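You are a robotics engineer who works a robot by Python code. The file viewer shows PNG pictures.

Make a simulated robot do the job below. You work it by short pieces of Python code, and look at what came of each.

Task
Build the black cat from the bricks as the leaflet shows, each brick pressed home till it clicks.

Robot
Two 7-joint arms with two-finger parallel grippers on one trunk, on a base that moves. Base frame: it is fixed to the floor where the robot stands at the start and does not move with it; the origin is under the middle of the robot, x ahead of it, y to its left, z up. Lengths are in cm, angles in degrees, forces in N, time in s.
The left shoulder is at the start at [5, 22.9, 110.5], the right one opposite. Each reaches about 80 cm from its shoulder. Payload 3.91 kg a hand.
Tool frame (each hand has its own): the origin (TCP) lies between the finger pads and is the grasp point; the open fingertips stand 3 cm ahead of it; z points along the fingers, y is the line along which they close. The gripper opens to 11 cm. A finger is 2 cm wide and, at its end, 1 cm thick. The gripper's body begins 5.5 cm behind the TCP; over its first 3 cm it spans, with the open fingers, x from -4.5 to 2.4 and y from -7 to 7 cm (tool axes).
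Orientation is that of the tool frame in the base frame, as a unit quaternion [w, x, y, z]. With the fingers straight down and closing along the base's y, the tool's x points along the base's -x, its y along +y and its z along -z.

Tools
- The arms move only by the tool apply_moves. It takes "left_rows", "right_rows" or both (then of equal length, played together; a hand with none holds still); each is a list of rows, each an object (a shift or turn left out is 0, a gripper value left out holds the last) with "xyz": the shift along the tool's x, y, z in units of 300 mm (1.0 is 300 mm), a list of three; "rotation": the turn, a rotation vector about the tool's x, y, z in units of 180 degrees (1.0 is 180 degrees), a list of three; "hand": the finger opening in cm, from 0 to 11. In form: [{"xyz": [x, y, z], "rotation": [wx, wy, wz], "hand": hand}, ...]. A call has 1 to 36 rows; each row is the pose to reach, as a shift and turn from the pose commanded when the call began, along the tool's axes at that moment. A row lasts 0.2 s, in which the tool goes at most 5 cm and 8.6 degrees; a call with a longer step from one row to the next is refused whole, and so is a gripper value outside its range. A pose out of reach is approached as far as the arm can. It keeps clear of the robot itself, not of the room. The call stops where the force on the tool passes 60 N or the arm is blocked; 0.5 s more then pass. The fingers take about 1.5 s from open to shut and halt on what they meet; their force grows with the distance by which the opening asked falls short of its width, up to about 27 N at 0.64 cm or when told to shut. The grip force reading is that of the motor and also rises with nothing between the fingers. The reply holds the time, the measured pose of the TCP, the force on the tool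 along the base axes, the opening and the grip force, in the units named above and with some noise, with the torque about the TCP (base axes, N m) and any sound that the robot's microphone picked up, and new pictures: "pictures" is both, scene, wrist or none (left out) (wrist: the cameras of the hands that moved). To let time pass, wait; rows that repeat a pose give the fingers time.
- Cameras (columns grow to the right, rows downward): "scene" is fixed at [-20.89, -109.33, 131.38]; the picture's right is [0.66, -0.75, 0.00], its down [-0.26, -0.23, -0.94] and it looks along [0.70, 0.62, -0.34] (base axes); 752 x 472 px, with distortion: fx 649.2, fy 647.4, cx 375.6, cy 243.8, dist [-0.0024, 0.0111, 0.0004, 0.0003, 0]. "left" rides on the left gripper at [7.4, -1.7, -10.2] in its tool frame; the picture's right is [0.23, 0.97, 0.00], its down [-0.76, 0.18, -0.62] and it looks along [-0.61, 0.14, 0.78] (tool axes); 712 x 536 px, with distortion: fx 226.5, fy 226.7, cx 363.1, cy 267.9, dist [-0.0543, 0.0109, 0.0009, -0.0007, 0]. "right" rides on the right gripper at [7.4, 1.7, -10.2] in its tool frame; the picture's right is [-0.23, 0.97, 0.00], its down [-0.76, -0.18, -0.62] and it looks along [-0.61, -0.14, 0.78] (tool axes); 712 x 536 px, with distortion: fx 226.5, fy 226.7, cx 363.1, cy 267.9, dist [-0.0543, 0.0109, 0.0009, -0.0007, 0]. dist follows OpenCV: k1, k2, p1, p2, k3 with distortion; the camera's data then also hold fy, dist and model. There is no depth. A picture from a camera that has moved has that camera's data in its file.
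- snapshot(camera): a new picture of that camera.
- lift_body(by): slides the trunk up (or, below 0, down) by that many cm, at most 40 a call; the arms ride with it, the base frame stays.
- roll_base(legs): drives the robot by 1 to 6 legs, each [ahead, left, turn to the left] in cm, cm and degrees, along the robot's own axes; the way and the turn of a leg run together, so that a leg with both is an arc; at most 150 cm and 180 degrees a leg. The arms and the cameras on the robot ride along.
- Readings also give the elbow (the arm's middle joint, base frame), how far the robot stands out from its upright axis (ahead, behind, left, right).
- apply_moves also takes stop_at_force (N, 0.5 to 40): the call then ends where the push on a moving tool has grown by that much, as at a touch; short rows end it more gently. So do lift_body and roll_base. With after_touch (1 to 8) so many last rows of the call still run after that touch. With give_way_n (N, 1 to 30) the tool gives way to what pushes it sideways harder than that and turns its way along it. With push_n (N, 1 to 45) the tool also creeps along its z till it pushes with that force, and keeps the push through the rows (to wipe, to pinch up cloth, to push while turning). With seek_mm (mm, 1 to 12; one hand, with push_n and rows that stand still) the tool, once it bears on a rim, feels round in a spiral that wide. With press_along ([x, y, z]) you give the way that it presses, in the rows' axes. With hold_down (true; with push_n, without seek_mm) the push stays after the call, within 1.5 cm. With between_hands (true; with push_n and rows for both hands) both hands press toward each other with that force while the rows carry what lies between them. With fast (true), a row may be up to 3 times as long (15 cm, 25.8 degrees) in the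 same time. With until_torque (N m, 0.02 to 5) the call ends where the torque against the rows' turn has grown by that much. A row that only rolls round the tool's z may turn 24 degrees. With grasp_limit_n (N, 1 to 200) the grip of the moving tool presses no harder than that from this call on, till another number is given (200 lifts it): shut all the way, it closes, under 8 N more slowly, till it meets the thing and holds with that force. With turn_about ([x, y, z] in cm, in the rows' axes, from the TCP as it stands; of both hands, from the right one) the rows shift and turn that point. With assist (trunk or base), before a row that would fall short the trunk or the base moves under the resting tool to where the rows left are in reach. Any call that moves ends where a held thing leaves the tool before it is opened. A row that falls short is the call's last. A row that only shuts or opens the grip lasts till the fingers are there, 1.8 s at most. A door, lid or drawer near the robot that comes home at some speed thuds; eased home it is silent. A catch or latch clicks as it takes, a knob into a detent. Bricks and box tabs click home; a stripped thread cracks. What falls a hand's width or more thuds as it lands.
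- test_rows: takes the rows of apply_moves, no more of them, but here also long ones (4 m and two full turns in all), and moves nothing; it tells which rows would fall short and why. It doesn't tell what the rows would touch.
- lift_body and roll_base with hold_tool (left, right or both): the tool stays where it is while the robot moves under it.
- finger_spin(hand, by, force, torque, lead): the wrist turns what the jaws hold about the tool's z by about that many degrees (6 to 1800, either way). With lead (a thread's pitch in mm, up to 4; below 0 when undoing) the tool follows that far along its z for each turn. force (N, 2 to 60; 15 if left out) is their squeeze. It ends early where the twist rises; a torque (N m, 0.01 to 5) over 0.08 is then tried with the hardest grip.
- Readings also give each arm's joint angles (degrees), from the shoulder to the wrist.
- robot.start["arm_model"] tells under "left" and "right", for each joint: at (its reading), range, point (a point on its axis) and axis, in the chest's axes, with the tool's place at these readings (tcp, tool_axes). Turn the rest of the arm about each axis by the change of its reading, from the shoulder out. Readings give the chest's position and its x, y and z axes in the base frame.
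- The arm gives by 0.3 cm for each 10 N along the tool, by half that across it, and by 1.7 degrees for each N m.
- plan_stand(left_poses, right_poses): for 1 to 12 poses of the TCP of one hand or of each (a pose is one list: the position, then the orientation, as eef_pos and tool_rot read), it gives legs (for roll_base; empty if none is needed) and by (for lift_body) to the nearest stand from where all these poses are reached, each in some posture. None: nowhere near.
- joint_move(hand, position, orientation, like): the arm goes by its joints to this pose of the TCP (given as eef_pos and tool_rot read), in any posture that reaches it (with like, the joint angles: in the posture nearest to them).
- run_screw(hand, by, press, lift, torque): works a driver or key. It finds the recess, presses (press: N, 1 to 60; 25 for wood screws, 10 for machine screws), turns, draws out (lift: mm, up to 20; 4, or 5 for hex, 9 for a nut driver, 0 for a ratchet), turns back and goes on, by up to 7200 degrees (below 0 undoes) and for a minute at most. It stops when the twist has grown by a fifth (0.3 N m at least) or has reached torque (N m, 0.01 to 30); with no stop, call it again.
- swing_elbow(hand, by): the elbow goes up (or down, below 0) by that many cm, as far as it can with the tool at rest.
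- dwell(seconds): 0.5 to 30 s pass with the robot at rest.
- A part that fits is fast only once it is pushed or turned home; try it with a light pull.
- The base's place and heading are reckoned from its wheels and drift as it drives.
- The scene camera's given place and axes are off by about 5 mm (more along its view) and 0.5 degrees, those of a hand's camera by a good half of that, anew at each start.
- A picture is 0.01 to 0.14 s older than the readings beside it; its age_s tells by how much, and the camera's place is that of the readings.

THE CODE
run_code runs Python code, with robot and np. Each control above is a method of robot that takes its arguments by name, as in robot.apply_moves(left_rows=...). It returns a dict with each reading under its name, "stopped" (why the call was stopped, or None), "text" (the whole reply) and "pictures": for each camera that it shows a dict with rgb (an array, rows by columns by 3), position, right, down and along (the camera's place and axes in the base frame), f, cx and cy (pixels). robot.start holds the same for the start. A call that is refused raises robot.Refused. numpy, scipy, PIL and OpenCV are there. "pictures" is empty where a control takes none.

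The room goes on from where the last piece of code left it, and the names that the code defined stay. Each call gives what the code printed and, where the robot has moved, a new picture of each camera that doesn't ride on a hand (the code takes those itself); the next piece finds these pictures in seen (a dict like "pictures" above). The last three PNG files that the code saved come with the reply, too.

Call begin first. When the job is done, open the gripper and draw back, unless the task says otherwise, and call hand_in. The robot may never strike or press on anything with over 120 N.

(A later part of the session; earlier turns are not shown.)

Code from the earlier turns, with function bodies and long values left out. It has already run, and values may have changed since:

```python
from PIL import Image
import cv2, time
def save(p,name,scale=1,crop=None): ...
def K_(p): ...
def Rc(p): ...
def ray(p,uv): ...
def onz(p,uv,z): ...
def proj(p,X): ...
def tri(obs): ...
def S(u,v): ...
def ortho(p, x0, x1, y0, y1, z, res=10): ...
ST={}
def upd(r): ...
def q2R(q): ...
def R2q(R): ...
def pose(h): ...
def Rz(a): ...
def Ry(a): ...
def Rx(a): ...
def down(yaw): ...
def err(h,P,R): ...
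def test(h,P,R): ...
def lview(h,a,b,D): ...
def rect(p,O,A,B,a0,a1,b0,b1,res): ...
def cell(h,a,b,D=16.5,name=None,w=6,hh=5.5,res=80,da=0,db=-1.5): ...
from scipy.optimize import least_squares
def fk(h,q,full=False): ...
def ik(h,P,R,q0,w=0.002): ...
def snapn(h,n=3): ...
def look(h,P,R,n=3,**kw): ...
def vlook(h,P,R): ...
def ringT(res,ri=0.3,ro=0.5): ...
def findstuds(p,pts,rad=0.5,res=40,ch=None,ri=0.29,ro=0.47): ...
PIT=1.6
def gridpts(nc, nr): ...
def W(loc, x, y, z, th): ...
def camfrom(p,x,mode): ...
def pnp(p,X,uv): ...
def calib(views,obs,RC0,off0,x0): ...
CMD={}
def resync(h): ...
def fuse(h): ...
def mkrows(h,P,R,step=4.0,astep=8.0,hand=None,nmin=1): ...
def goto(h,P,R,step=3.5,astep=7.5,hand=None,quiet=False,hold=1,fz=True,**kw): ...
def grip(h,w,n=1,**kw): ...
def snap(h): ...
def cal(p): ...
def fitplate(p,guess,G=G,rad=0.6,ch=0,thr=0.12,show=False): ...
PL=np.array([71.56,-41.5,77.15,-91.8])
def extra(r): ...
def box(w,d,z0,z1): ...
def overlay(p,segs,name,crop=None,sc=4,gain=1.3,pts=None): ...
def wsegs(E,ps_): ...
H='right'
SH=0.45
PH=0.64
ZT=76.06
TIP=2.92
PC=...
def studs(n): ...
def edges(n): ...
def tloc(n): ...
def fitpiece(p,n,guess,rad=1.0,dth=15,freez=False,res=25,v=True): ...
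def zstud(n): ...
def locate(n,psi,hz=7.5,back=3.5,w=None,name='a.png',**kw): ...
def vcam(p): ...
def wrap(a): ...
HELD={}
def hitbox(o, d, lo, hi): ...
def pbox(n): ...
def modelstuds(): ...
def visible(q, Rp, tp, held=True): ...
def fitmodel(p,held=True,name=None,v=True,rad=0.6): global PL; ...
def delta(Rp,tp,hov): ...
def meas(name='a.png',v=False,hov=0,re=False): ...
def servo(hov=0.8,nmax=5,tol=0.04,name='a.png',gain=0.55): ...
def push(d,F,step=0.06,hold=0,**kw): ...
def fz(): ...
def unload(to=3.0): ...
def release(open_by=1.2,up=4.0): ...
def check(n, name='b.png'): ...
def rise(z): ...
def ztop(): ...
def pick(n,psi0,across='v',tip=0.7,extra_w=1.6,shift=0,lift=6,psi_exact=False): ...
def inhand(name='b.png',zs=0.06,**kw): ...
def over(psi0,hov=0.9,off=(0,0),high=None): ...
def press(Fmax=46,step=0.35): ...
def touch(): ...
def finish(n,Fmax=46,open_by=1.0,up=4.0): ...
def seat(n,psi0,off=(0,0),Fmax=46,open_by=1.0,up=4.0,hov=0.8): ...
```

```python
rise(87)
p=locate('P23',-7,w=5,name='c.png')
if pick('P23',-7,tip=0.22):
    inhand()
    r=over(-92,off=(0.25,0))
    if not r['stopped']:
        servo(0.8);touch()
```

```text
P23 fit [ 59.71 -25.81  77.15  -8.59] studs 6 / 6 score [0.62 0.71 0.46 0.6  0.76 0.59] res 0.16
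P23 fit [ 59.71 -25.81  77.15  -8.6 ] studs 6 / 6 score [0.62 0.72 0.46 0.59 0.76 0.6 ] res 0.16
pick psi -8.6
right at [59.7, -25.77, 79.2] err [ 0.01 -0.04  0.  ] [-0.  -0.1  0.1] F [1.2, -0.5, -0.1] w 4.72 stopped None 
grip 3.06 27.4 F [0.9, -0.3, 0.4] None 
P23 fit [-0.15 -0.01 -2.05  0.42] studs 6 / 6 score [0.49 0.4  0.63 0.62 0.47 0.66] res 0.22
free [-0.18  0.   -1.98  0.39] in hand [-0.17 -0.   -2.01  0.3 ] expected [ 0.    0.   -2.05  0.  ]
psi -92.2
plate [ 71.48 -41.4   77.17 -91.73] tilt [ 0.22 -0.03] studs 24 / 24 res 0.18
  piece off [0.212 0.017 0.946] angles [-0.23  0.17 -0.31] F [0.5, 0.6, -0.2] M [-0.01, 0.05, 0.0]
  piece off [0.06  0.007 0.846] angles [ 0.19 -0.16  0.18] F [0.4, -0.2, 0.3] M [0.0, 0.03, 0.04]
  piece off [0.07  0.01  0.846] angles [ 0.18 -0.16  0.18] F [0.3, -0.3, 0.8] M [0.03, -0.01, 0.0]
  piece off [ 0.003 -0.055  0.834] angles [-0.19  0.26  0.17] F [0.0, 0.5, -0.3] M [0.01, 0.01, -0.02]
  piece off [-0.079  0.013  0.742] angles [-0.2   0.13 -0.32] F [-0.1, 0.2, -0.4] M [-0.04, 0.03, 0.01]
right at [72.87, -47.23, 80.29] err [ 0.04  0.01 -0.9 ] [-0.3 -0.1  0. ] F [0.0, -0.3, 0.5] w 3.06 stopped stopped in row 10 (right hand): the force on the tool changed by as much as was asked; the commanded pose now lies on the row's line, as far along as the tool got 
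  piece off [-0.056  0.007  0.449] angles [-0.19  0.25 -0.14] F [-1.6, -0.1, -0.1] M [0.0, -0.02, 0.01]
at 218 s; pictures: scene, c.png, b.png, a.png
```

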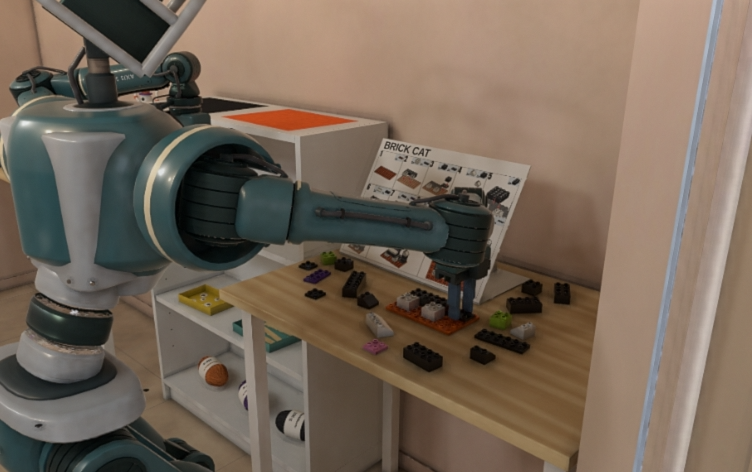

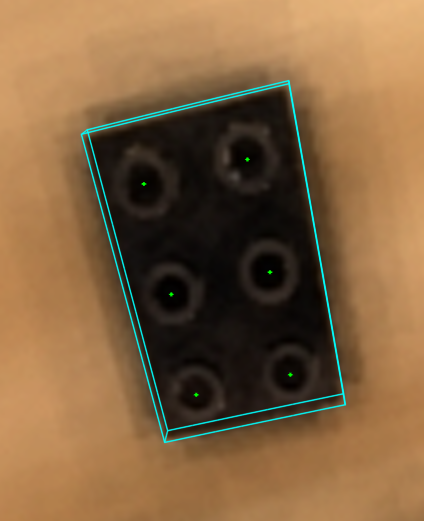

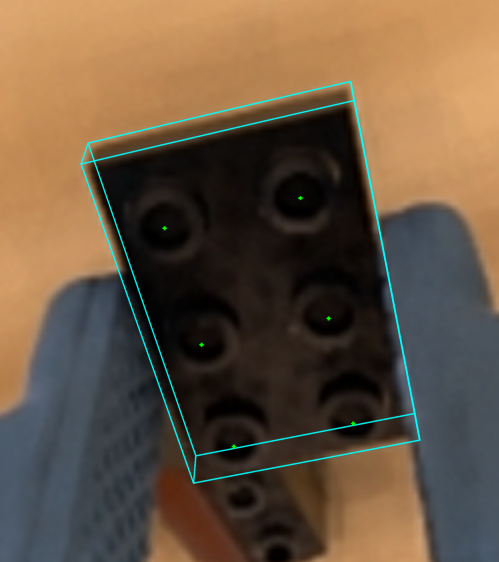

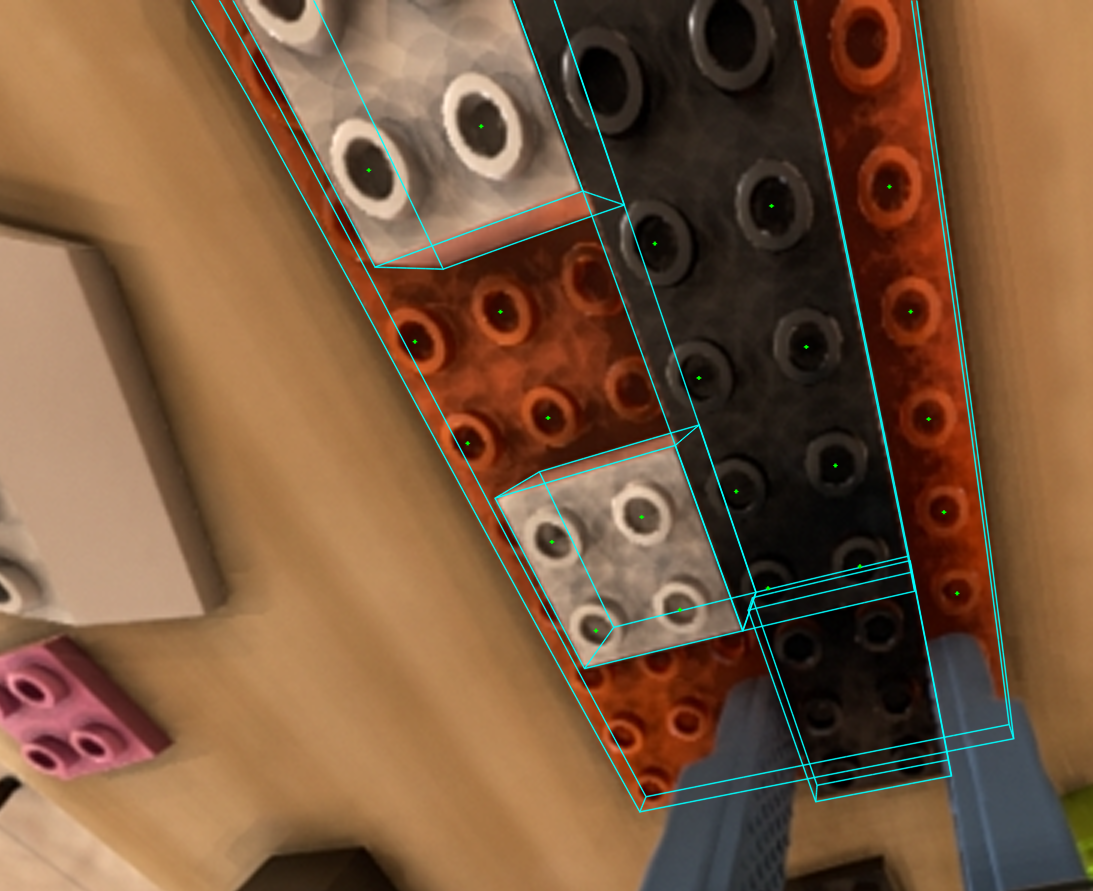

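```python
def nudge(d,lat=(0,0),step=0.07):
    # d down, lat along the plate's u,v
    P,R=CMD[H];Pn=P+R[:,2]*d+Rz(PL[3])@np.array([lat[0],lat[1],0]);rows=mkrows(H,Pn,R,step=step)
    r=upd(robot.apply_moves(**{H+'_rows':rows+[rows[-1]]*2}));CMD[H]=(Pn,R)
    print('   F',ST[H+'_force'],'z',ST[H+'_eef_pos'][2],r['stopped'] or '',extra(r));return r
nudge(0.3,(0.03,0));upd(robot.dwell(seconds=0.5));meas(re=False);
```

```text
F [-2.1, -1.1, 5.5] z 80.28  
  piece off [-0.056  0.01   0.436] angles [-0.16  0.25 -0.12] F [-1.6, -0.7, 6.2] M [0.0, 0.03, 0.03]
at 220 s; pictures: scene, a.png
```

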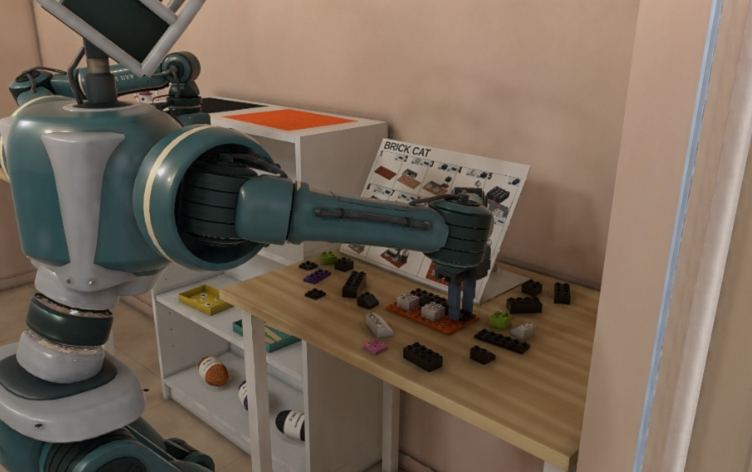

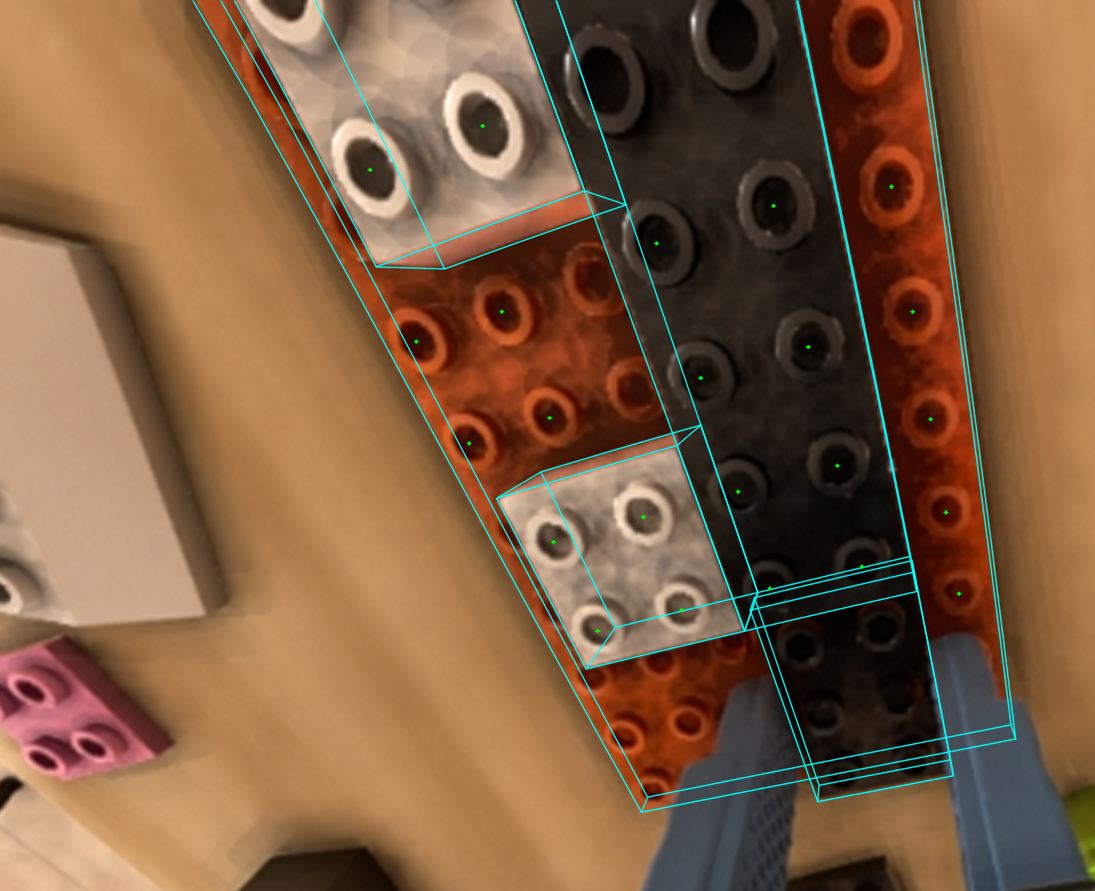

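```python
nudge(-0.65);upd(robot.dwell(seconds=0.5));meas()
nudge(0,(0.05,0));upd(robot.dwell(seconds=0.5));meas()
nudge(0.55);upd(robot.dwell(seconds=0.5));meas();
```

```text
F [-0.4, -0.1, -1.1] z 80.59  
  piece off [-0.029  0.009  0.492] angles [-0.18  1.45 -0.07] F [-0.2, 0.2, -0.1] M [0.0, 0.01, 0.0]
   F [-0.3, 0.2, -1.1] z 80.58  
  piece off [-0.03   0.01   0.493] angles [-0.18  1.38 -0.06] F [-0.7, -0.2, 0.4] M [0.02, 0.0, 0.02]
   F [-0.2, -0.9, 4.2] z 80.28  
  piece off [-0.056  0.006  0.445] angles [-0.15  0.25 -0.1 ] F [-0.2, -1.3, 3.5] M [0.03, 0.01, 0.0]
at 227 s; pictures: scene, a.png
```

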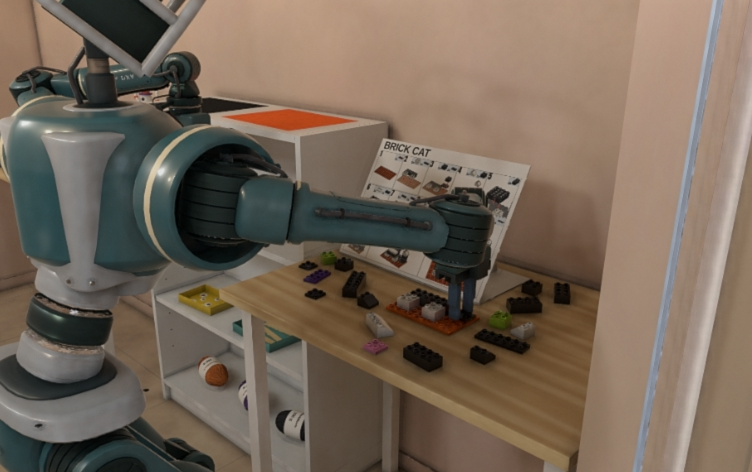

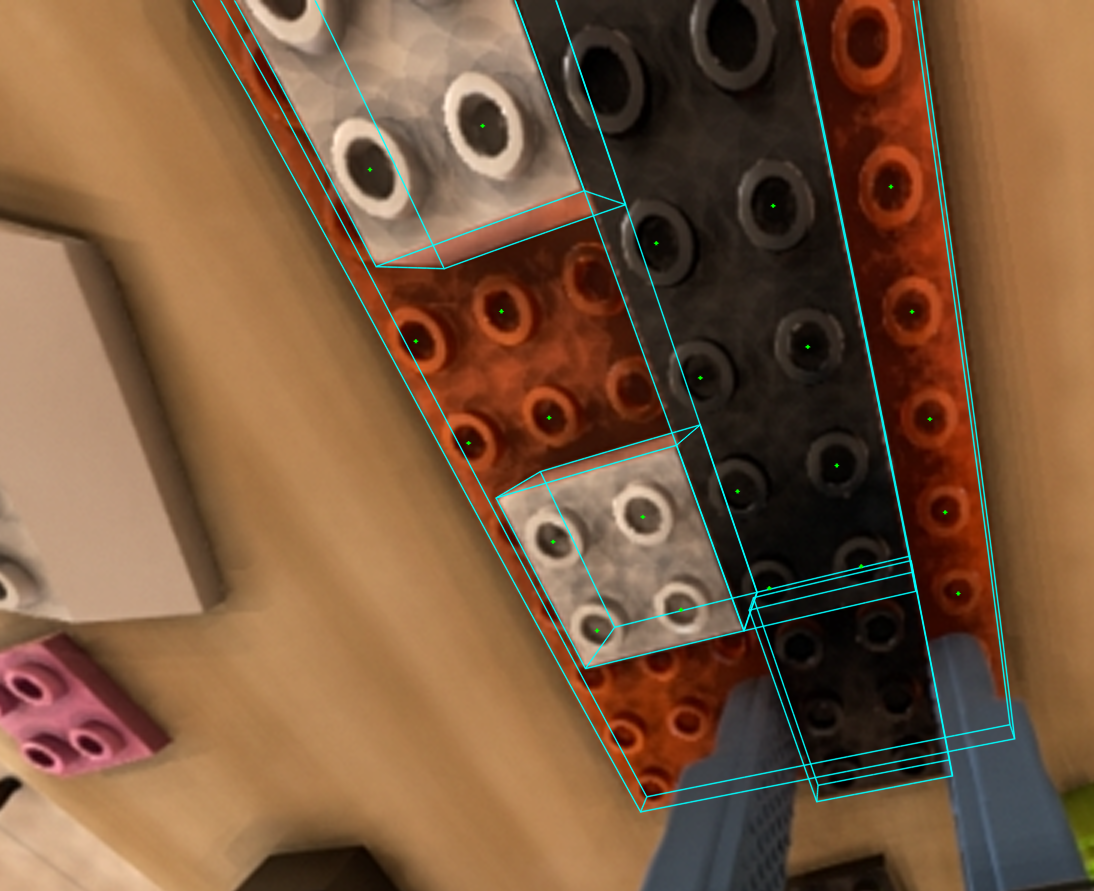

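```python
def presstop(n,psi,w=0.6,Fmax=46,du=0,dv=0):
    c,a=tloc(n);R=down(psi)
    P=W(c+[du,dv,0.35],*PL)+[0,0,TIP]
    goto(H,P+[0,0,1.0],R,quiet=True,hand=w,hold=3);grip(H,w,n=2)
    r=goto(H,P-[0,0,0.7],R,step=0.08,hold=0,stop_at_force=4,fz=False,quiet=True)
    print('touch at tip height over home',round(ST[H+'_eef_pos'][2]-TIP-PL[2]-c[2],2))
    ok='click' in r['text'] or press(Fmax)
    print('tip height over home',round(ST[H+'_eef_pos'][2]-TIP-PL[2]-c[2],2))
    unload();P,R=CMD[H];goto(H,P+[0,0,4],R,step=1,quiet=True);return ok
nudge(0.2);release(1.0,up=2.5);HELD.clear()
p=snapn(H);fitmodel(p,held=False,name='a.png');PL[2]=77.15
ok=presstop('P23',PL[3]);print(ok)
grip(H,5,n=2);check('P23')
```

```text
F [-1.4, -0.6, 8.1] z 80.26  
unloaded [-1.7, -0.3, 4.6]
grip 4.26 0.0 F [-0.9, -0.2, 0.1] None 
plate [ 71.54 -41.49  77.2  -92.06] tilt [0.   0.04] studs 31 / 32 res 0.23
grip 0.57 0.1 F [0.4, -0.5, -0.8] None 
right at [72.94, -47.15, 81.0] err [-0.    0.01 -0.64] [ 0.2  0.3 -0.1] F [0.3, -0.1, 0.4] w 0.58 stopped stopped in row 16 (right hand): the force on the tool changed by as much as was asked; the commanded pose now lies on the row's line, as far along as the tool got 
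touch at tip height over home 0.29
   F [-0.9, -0.5, 6.7] z 80.99  
   F [-3.8, -0.7, 12.7] z 80.96  
   F [-2.8, -1.0, 13.8] z 80.64  heard: click
tip height over home -0.07
unloaded [-0.2, -0.1, 3.7]
True
grip 5.0 0.1 F [-0.1, 0.6, 0.5] None 
plate [ 71.54 -41.48  77.25 -92.14] tilt [0.09 0.  ] studs 37 / 37 res 0.26
P23 off its place by [-0.17  0.04  0.43] -0.3
at 247 s; pictures: scene, a.png, b.png
```

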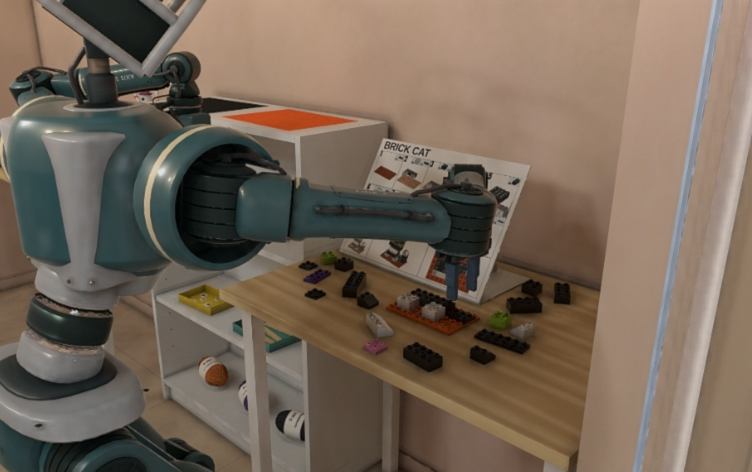

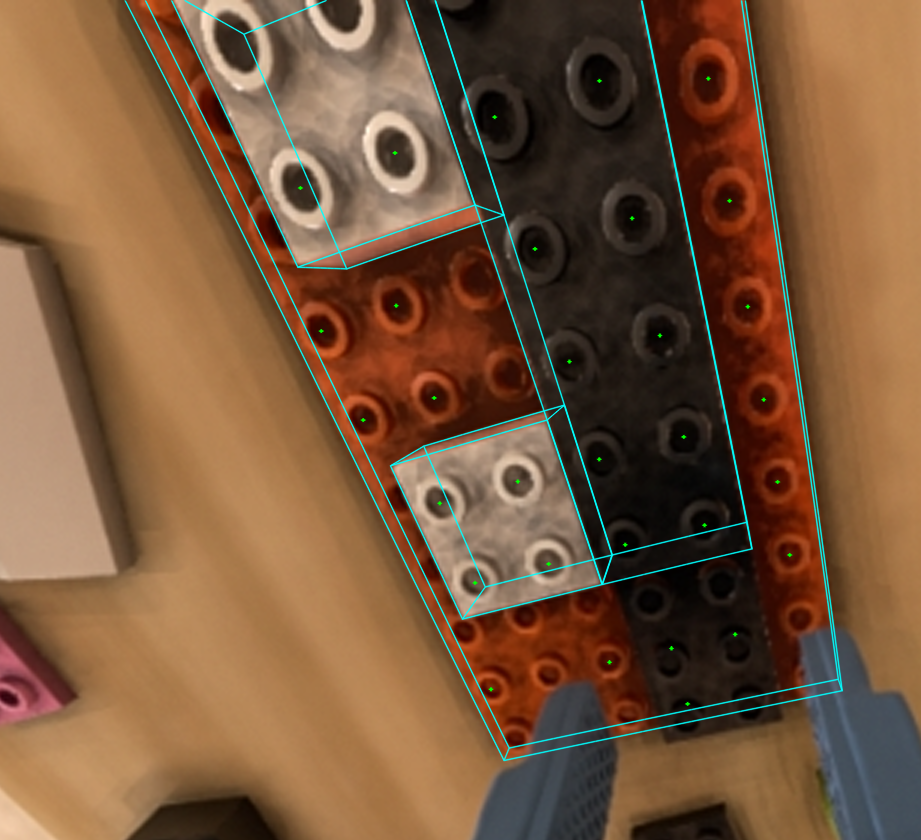

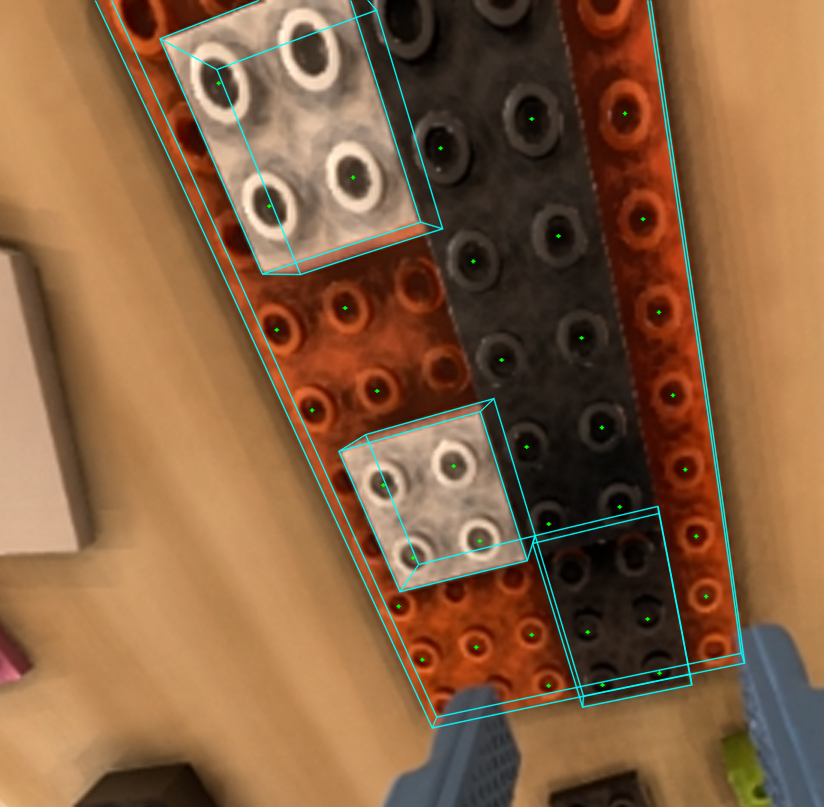

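```python
rise(90)
pa=cal(look(H,[50,-48,95],down(0)))
pb=snap('left')
save(pa,'r.png',1.5,(0,0,712,330));save(pb,'l.png',1.5,(0,0,712,330));print(pa['position'],pb['position'])
```

```text
[ 42.961 -46.319 105.025] [ 44.33   6.01 112.29]
at 252 s; pictures: scene, r.png, l.png
```

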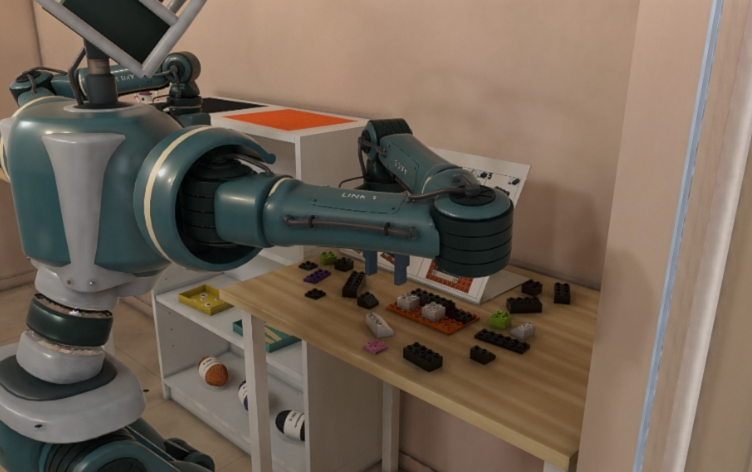

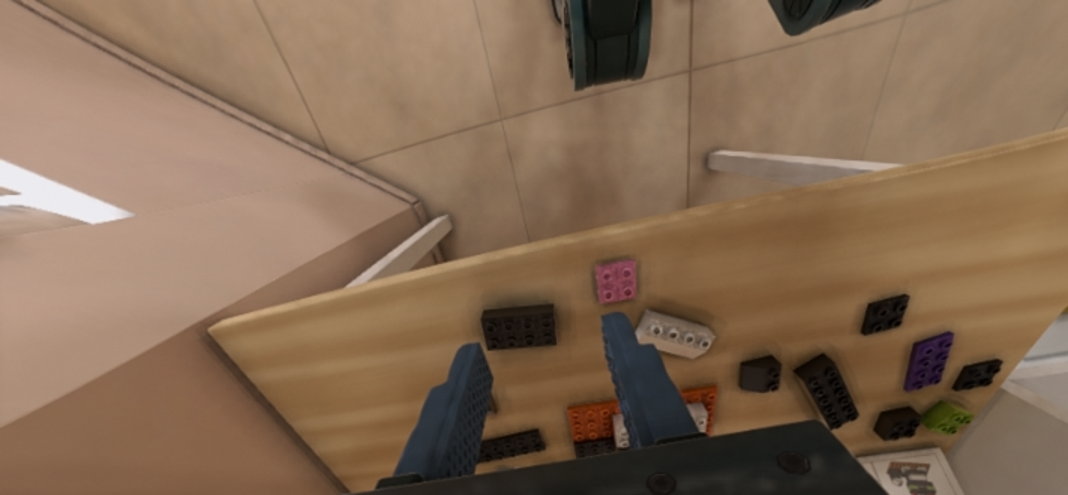

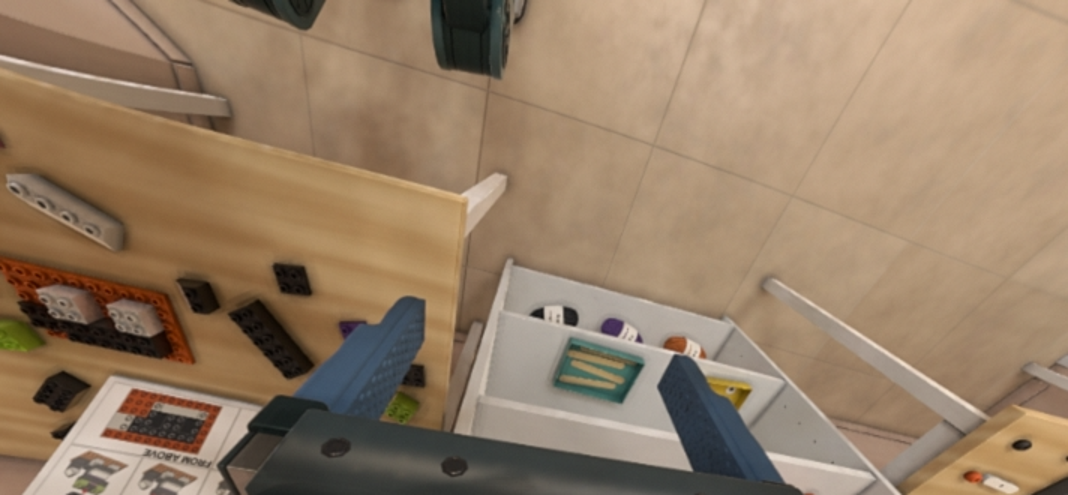

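```python
def drive(a,l):
    r=upd(robot.roll_base(legs=[[a,l,0]]));upd(robot.dwell(seconds=1.0))
    for h in('left','right'): resync(h)
    print(ST['robot x, y, heading'],r['stopped'],extra(r),ST[H+'_eef_pos'])
drive(6,16)
p=look(H,[71,-41,90],down(-90));fitmodel(p,held=False,name='a.png',rad=0.75);fitmodel(p,held=False,name='a.png')
for ps_ in(0,-90): print(test(H,[77,-12,79.7],down(ps_)))
```

```text
[23.23, -5.63, 0.2] None  [55.94, -31.89, 95.03]
plate [ 71.5  -41.38  77.19 -92.18] tilt [0.02 0.1 ] studs 42 / 42 res 0.18
plate [ 71.5  -41.38  77.19 -92.18] tilt [0.02 0.1 ] studs 42 / 42 res 0.18
every row is in reach
every row is in reach
at 259 s; pictures: scene, a.png
```

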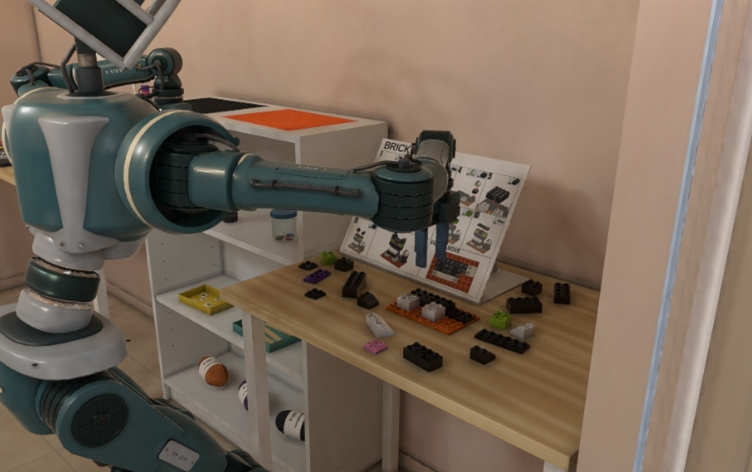

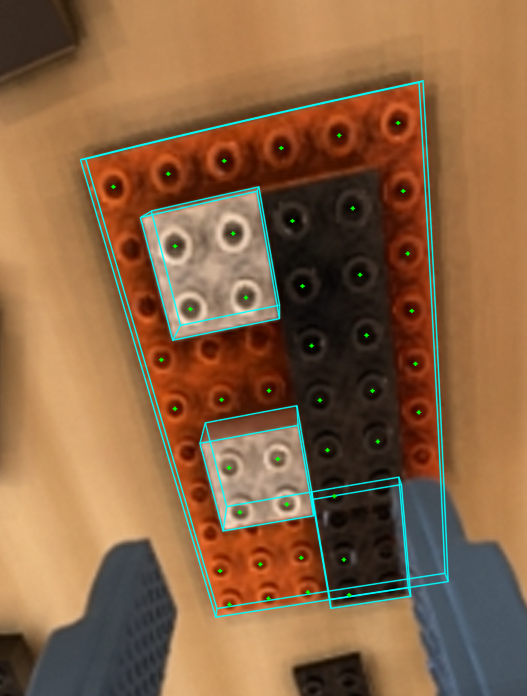

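```python
p=locate('K22a',-88,w=5,name='c.png');save(p,'r.png',1.6,(0,0,712,400))
```

```text
K22a fit [ 76.99 -11.92  78.43 -85.63] studs 4 / 4 score [0.38 0.37 0.41 0.51] res 0.12
K22a fit [ 76.99 -11.92  78.41 -85.65] studs 4 / 4 score [0.38 0.37 0.41 0.51] res 0.12
at 261 s; pictures: scene, c.png, r.png
```

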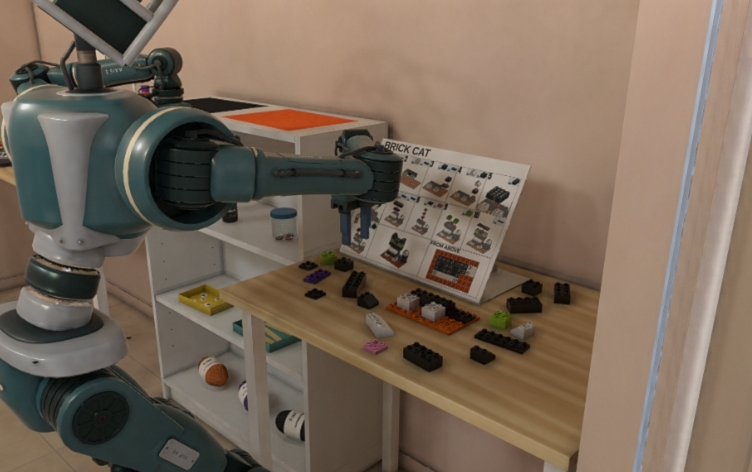

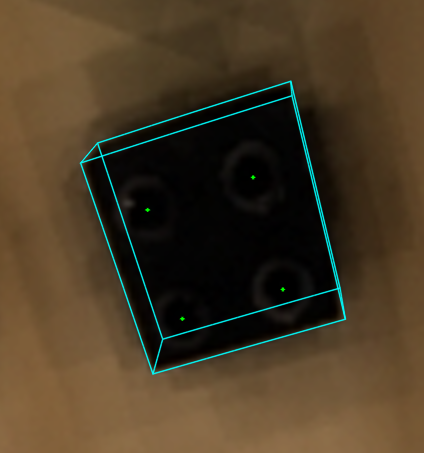

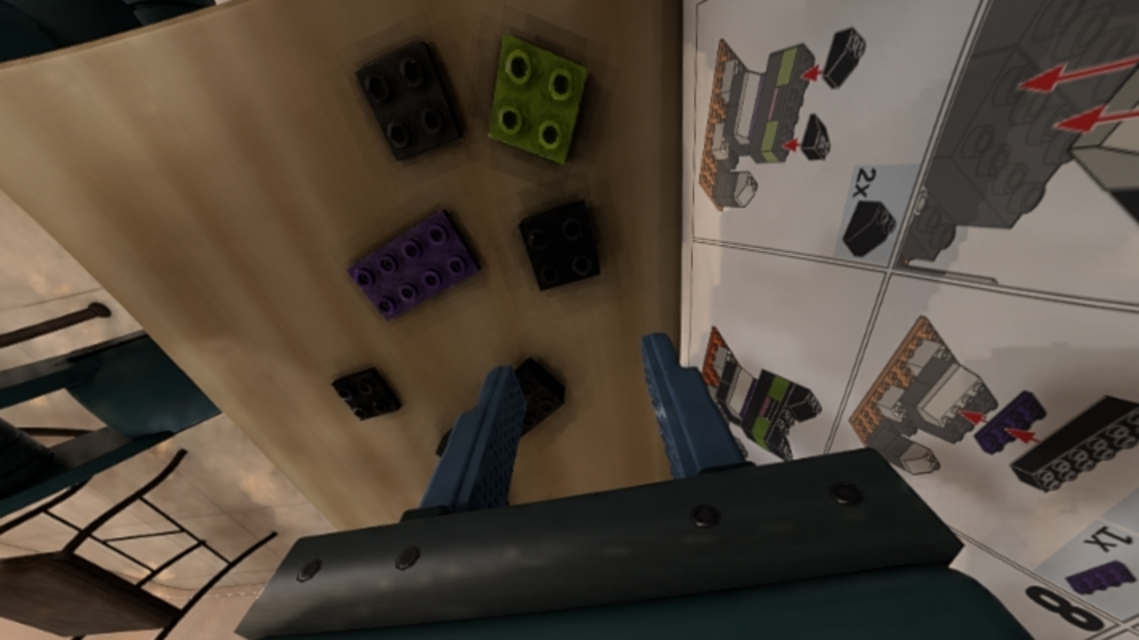

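```python
def seat(n,psi0,off=(0,0),Fmax=46,open_by=1.0,up=4.0,hov=0.8):
    r=over(psi0,off=off,hov=hov+0.1)
    if r['stopped']: print('touched early');meas();return False
    servo(hov);Dr,Dt,ep,ea=touch()
    if np.abs(ep[:2]).max()<0.08 and 0.18<ep[2]<0.43: return finish(n,Fmax,open_by,up)
    print('NOT IN LEAD-IN');return False
if pick('K22a',-88,extra_w=1.4):
    inhand(name='c.png');seat('K22a',-92)
```

```text
pick psi -85.6
right at [77.09, -11.91, 79.52] err [-0.1  -0.01  0.16] [-0.1  0.2 -0. ] F [0.3, 0.2, 0.1] w 4.63 stopped None 
grip 3.07 27.3 F [-0.2, -0.5, -0.1] None 
K22a fit [-0.01 -0.07 -1.25  0.87] studs 4 / 4 score [0.4  0.37 0.51 0.45] res 0.91
free [-0.07 -0.05 -1.13  1.03] in hand [-0.05 -0.05 -1.17  0.31] expected [ 0.    0.   -1.25  0.  ]
psi -92.5
plate [ 71.52 -41.44  77.17 -92.15] tilt [0.16 0.08] studs 23 / 25 res 0.21
  piece off [-0.041  0.03   0.973] angles [-0.13 -0.08  0.13] F [-0.7, 0.0, 0.2] M [-0.02, 0.0, -0.06]
  piece off [-0.036  0.024  0.886] angles [-0.06 -0.06 -0.4 ] F [0.4, 0.7, -0.8] M [0.03, 0.0, -0.02]
  piece off [-0.043  0.028  0.87 ] angles [-0.11 -0.07  0.14] F [0.1, 0.6, -0.7] M [-0.01, -0.01, -0.01]
  piece off [-0.044  0.024  0.756] angles [-0.16 -0.1   0.14] F [-0.3, 0.3, -0.8] M [0.01, 0.01, 0.01]
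  piece off [-0.046  0.026  0.76 ] angles [-0.14 -0.1   0.14] F [0.1, -0.6, -0.9] M [0.0, -0.04, -0.01]
right at [72.94, -47.94, 81.25] err [-0.1  -0.06 -0.79] [ 0.1 -0.3 -0.2] F [0.6, -0.1, 0.8] w 3.06 stopped stopped in row 12 (right hand): the force on the tool changed by as much as was asked; the commanded pose now lies on the row's line, as far along as the tool got 
  piece off [-0.038 -0.029  0.34 ] angles [-0.11 -0.08 -0.1 ] F [0.5, -0.3, 0.3] M [0.0, -0.01, 0.01]
   F [-1.6, -0.7, 8.1] z 81.21  
   F [0.4, 0.6, 8.4] z 80.98  
   F [-2.0, 0.2, 12.2] z 80.87  heard: click
  piece off [-0.023 -0.043  0.012] angles [ 0.3   0.14 -0.29] F [-1.7, 0.2, 12.1] M [0.02, 0.04, 0.02]
unloaded [0.5, 1.0, 2.9]
grip 4.25 0.1 F [0.3, -0.2, 0.2] None 
plate [ 71.54 -41.41  77.16 -91.93] tilt [0.04 0.23] studs 30 / 33 res 0.17
K22a off its place by [-0.17  0.04  0.53] 0.5
at 290 s; pictures: scene, c.png, a.png, b.png
```

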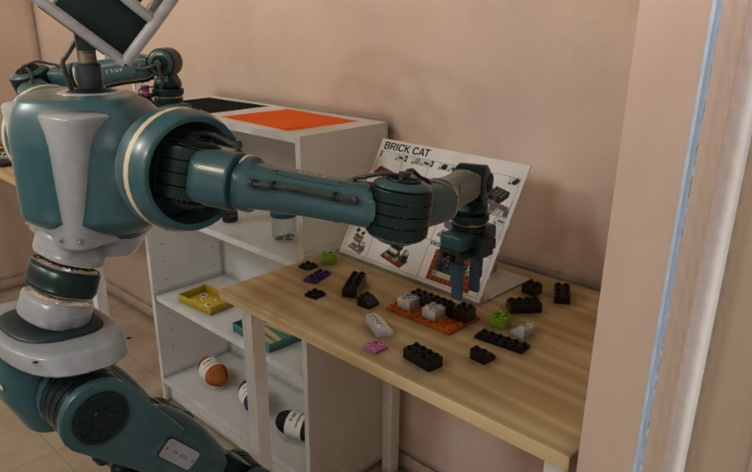

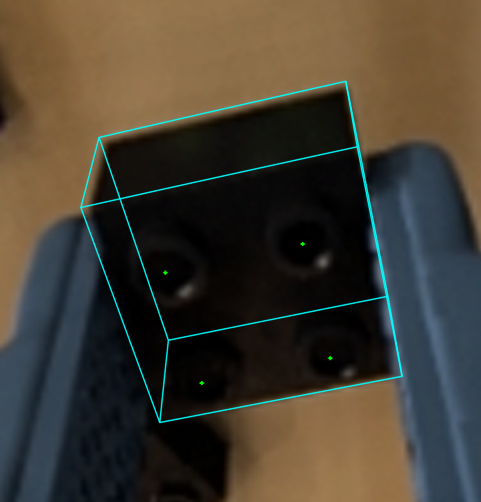

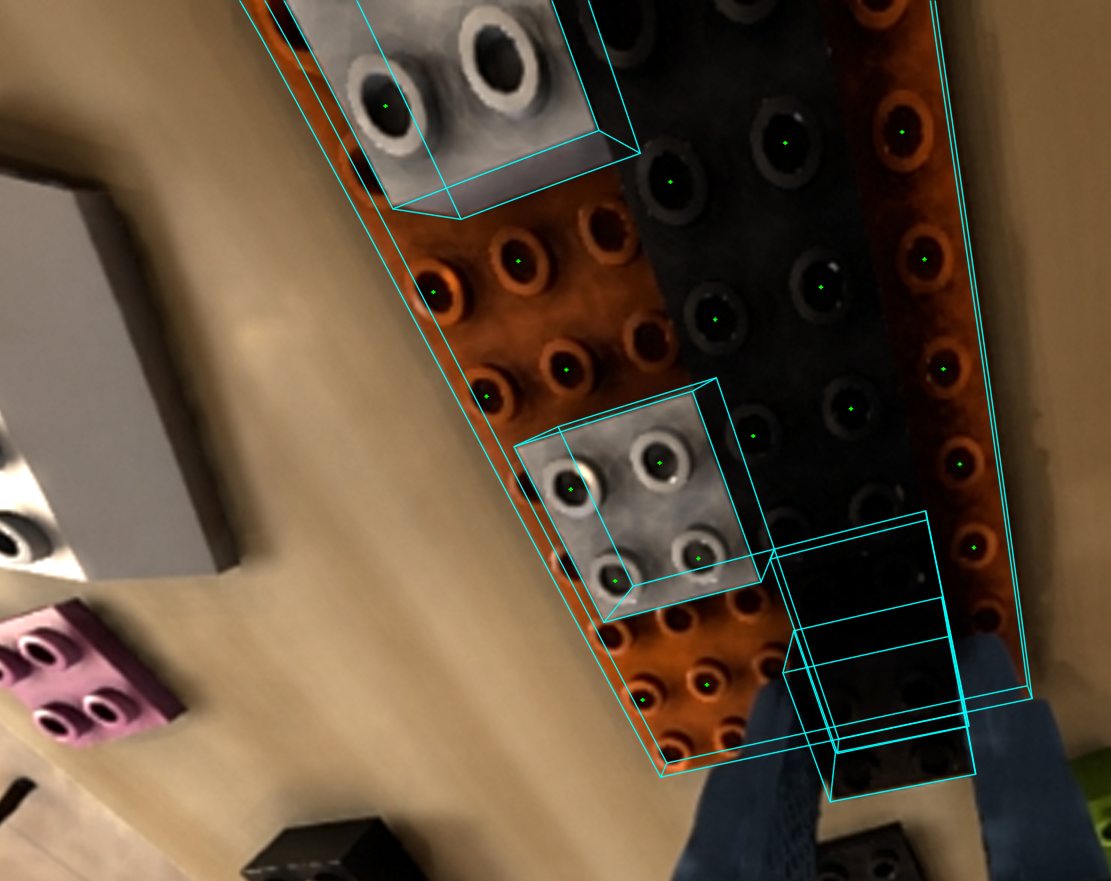

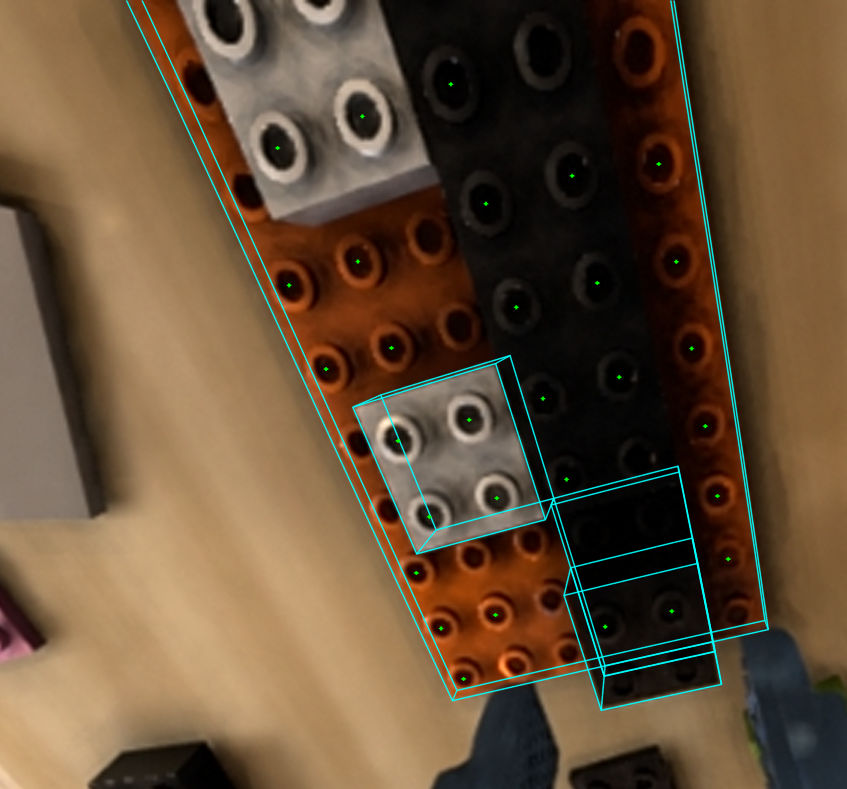

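```python
print('left front',tri([(pa,(795/1.5,35/1.5)),(pb,(440/1.5,70/1.5))]))
print('right front',tri([(pa,(645/1.5,78/1.5)),(pb,(305/1.5,27/1.5))]))
print('leg L foot',tri([(pa,(712/1.5,160/1.5)),(pb,(500/1.5,178/1.5))]))
print('leg R foot',tri([(pa,(447/1.5,220/1.5)),(pb,(226/1.5,107/1.5))]))
print('wall corner',tri([(pa,(420/1.5,200/1.5)),(pb,(192/1.5,63/1.5))]))
print('table corner',onz(pa,(208/1.5,327/1.5),76.06))
rise(95)
p=cal(look(H,[68,-56,100],Ry(-30)@down(0)));save(p,'r.png',1.6,(0,0,712,400))
Image.fromarray(np.clip(ortho(p,70,108,-86,-38,78.4,22)*1.5,0,255).astype(np.uint8)).save('o.png')
```

```text
left front (array([ 38.883, -11.494,  42.837]), [array([-0.1,  0.4]), array([ 0. , -0.3])])
right front (array([ 38.737, -30.989,  42.556]), [array([-0. , -2.1]), array([0.3, 2.2])])
leg L foot (array([55.728, -4.369, -0.201]), [array([ 0.1, -1.6]), array([-0.3,  1.4])])
leg R foot (array([ 54.598, -76.829,  -0.424]), [array([-0.1, -0.4]), array([0.1, 0.5])])
wall corner (array([ 47.752, -81.955,  -0.044]), [array([-0.4, -1.3]), array([0.4, 1.8])])
table corner [[ 49.144 -80.779  76.06 ]]
at 294 s; pictures: scene, r.png, o.png
```

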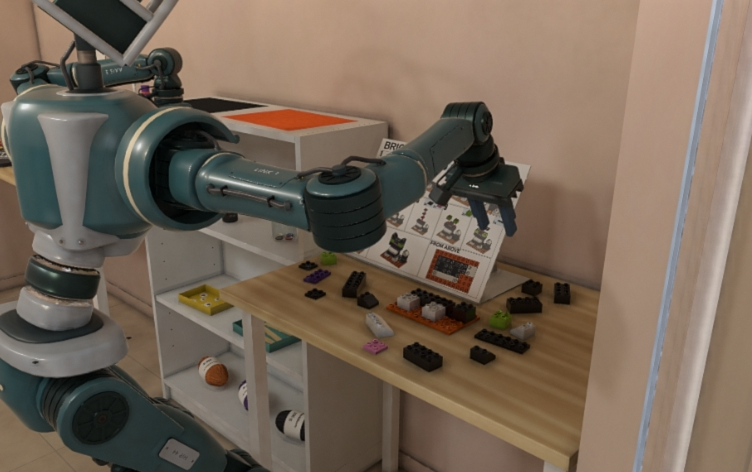

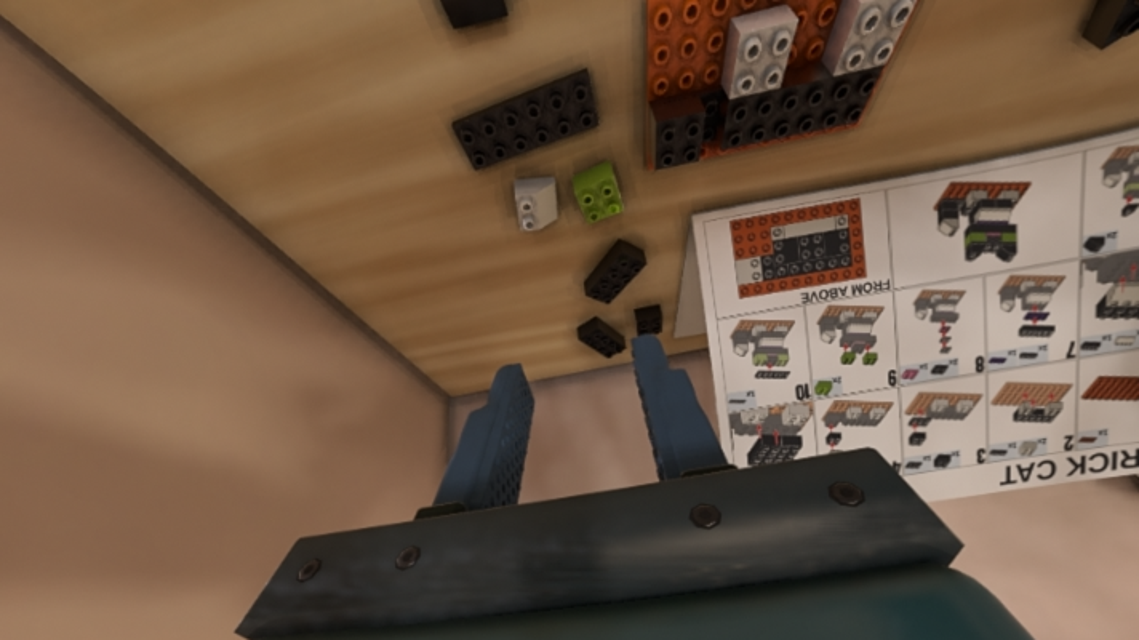

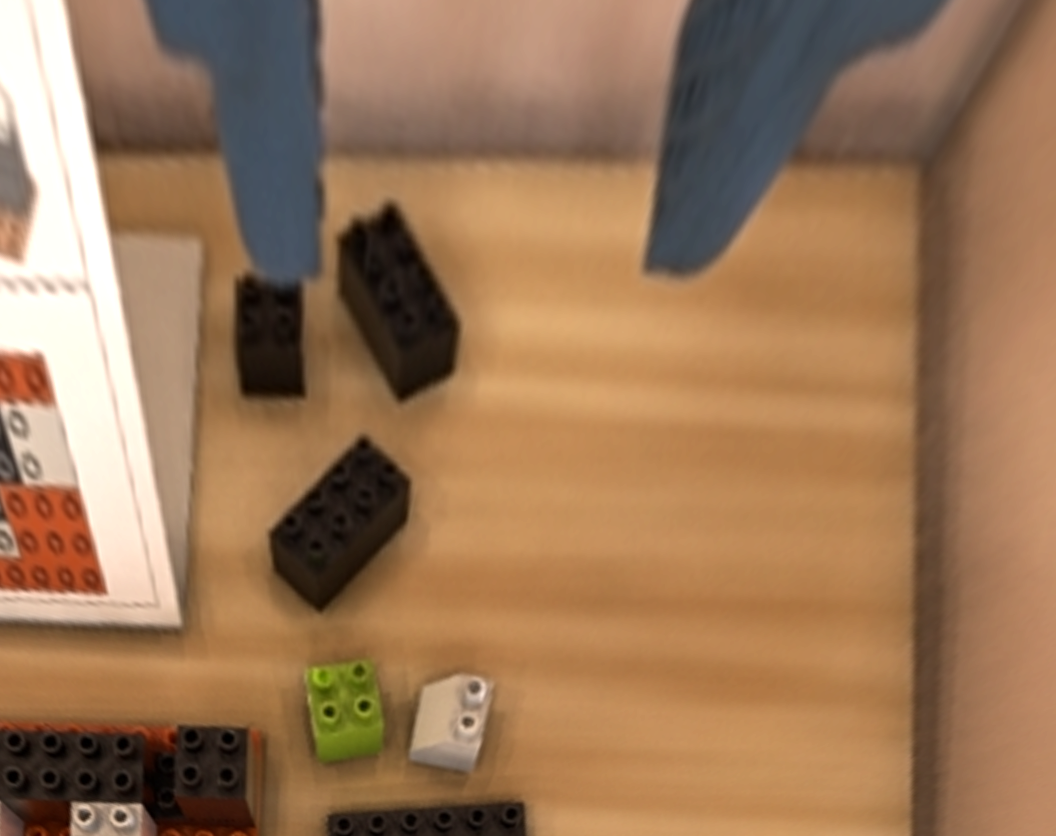

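```python
ims=[]
for psi in(-48,-138):
    goto(H,[55,-55,96],down(psi),quiet=True,hand=5,hold=2);upd(robot.dwell(seconds=0.5))
    s_=snap('scene');t,Rt=pose(H)
    A=Rt[:,0] if psi==-48 else Rt[:,1]
    im=np.clip(rect(s_,t,A,-Rt[:,2],-15,15,-5,30,24)*1.7,0,255).astype(np.uint8)
    for k in range(-15,16,5): cv2.line(im,((k+15)*24,0),((k+15)*24,839),(255,255,0),1)
    for k in range(0,30,5): cv2.line(im,(0,(30-k)*24),(719,(30-k)*24),(255,255,0),1)
    ims.append(im)
Image.fromarray(np.hstack(ims)).save('o.png')
```

```text
at 300 s; pictures: scene, o.png
```

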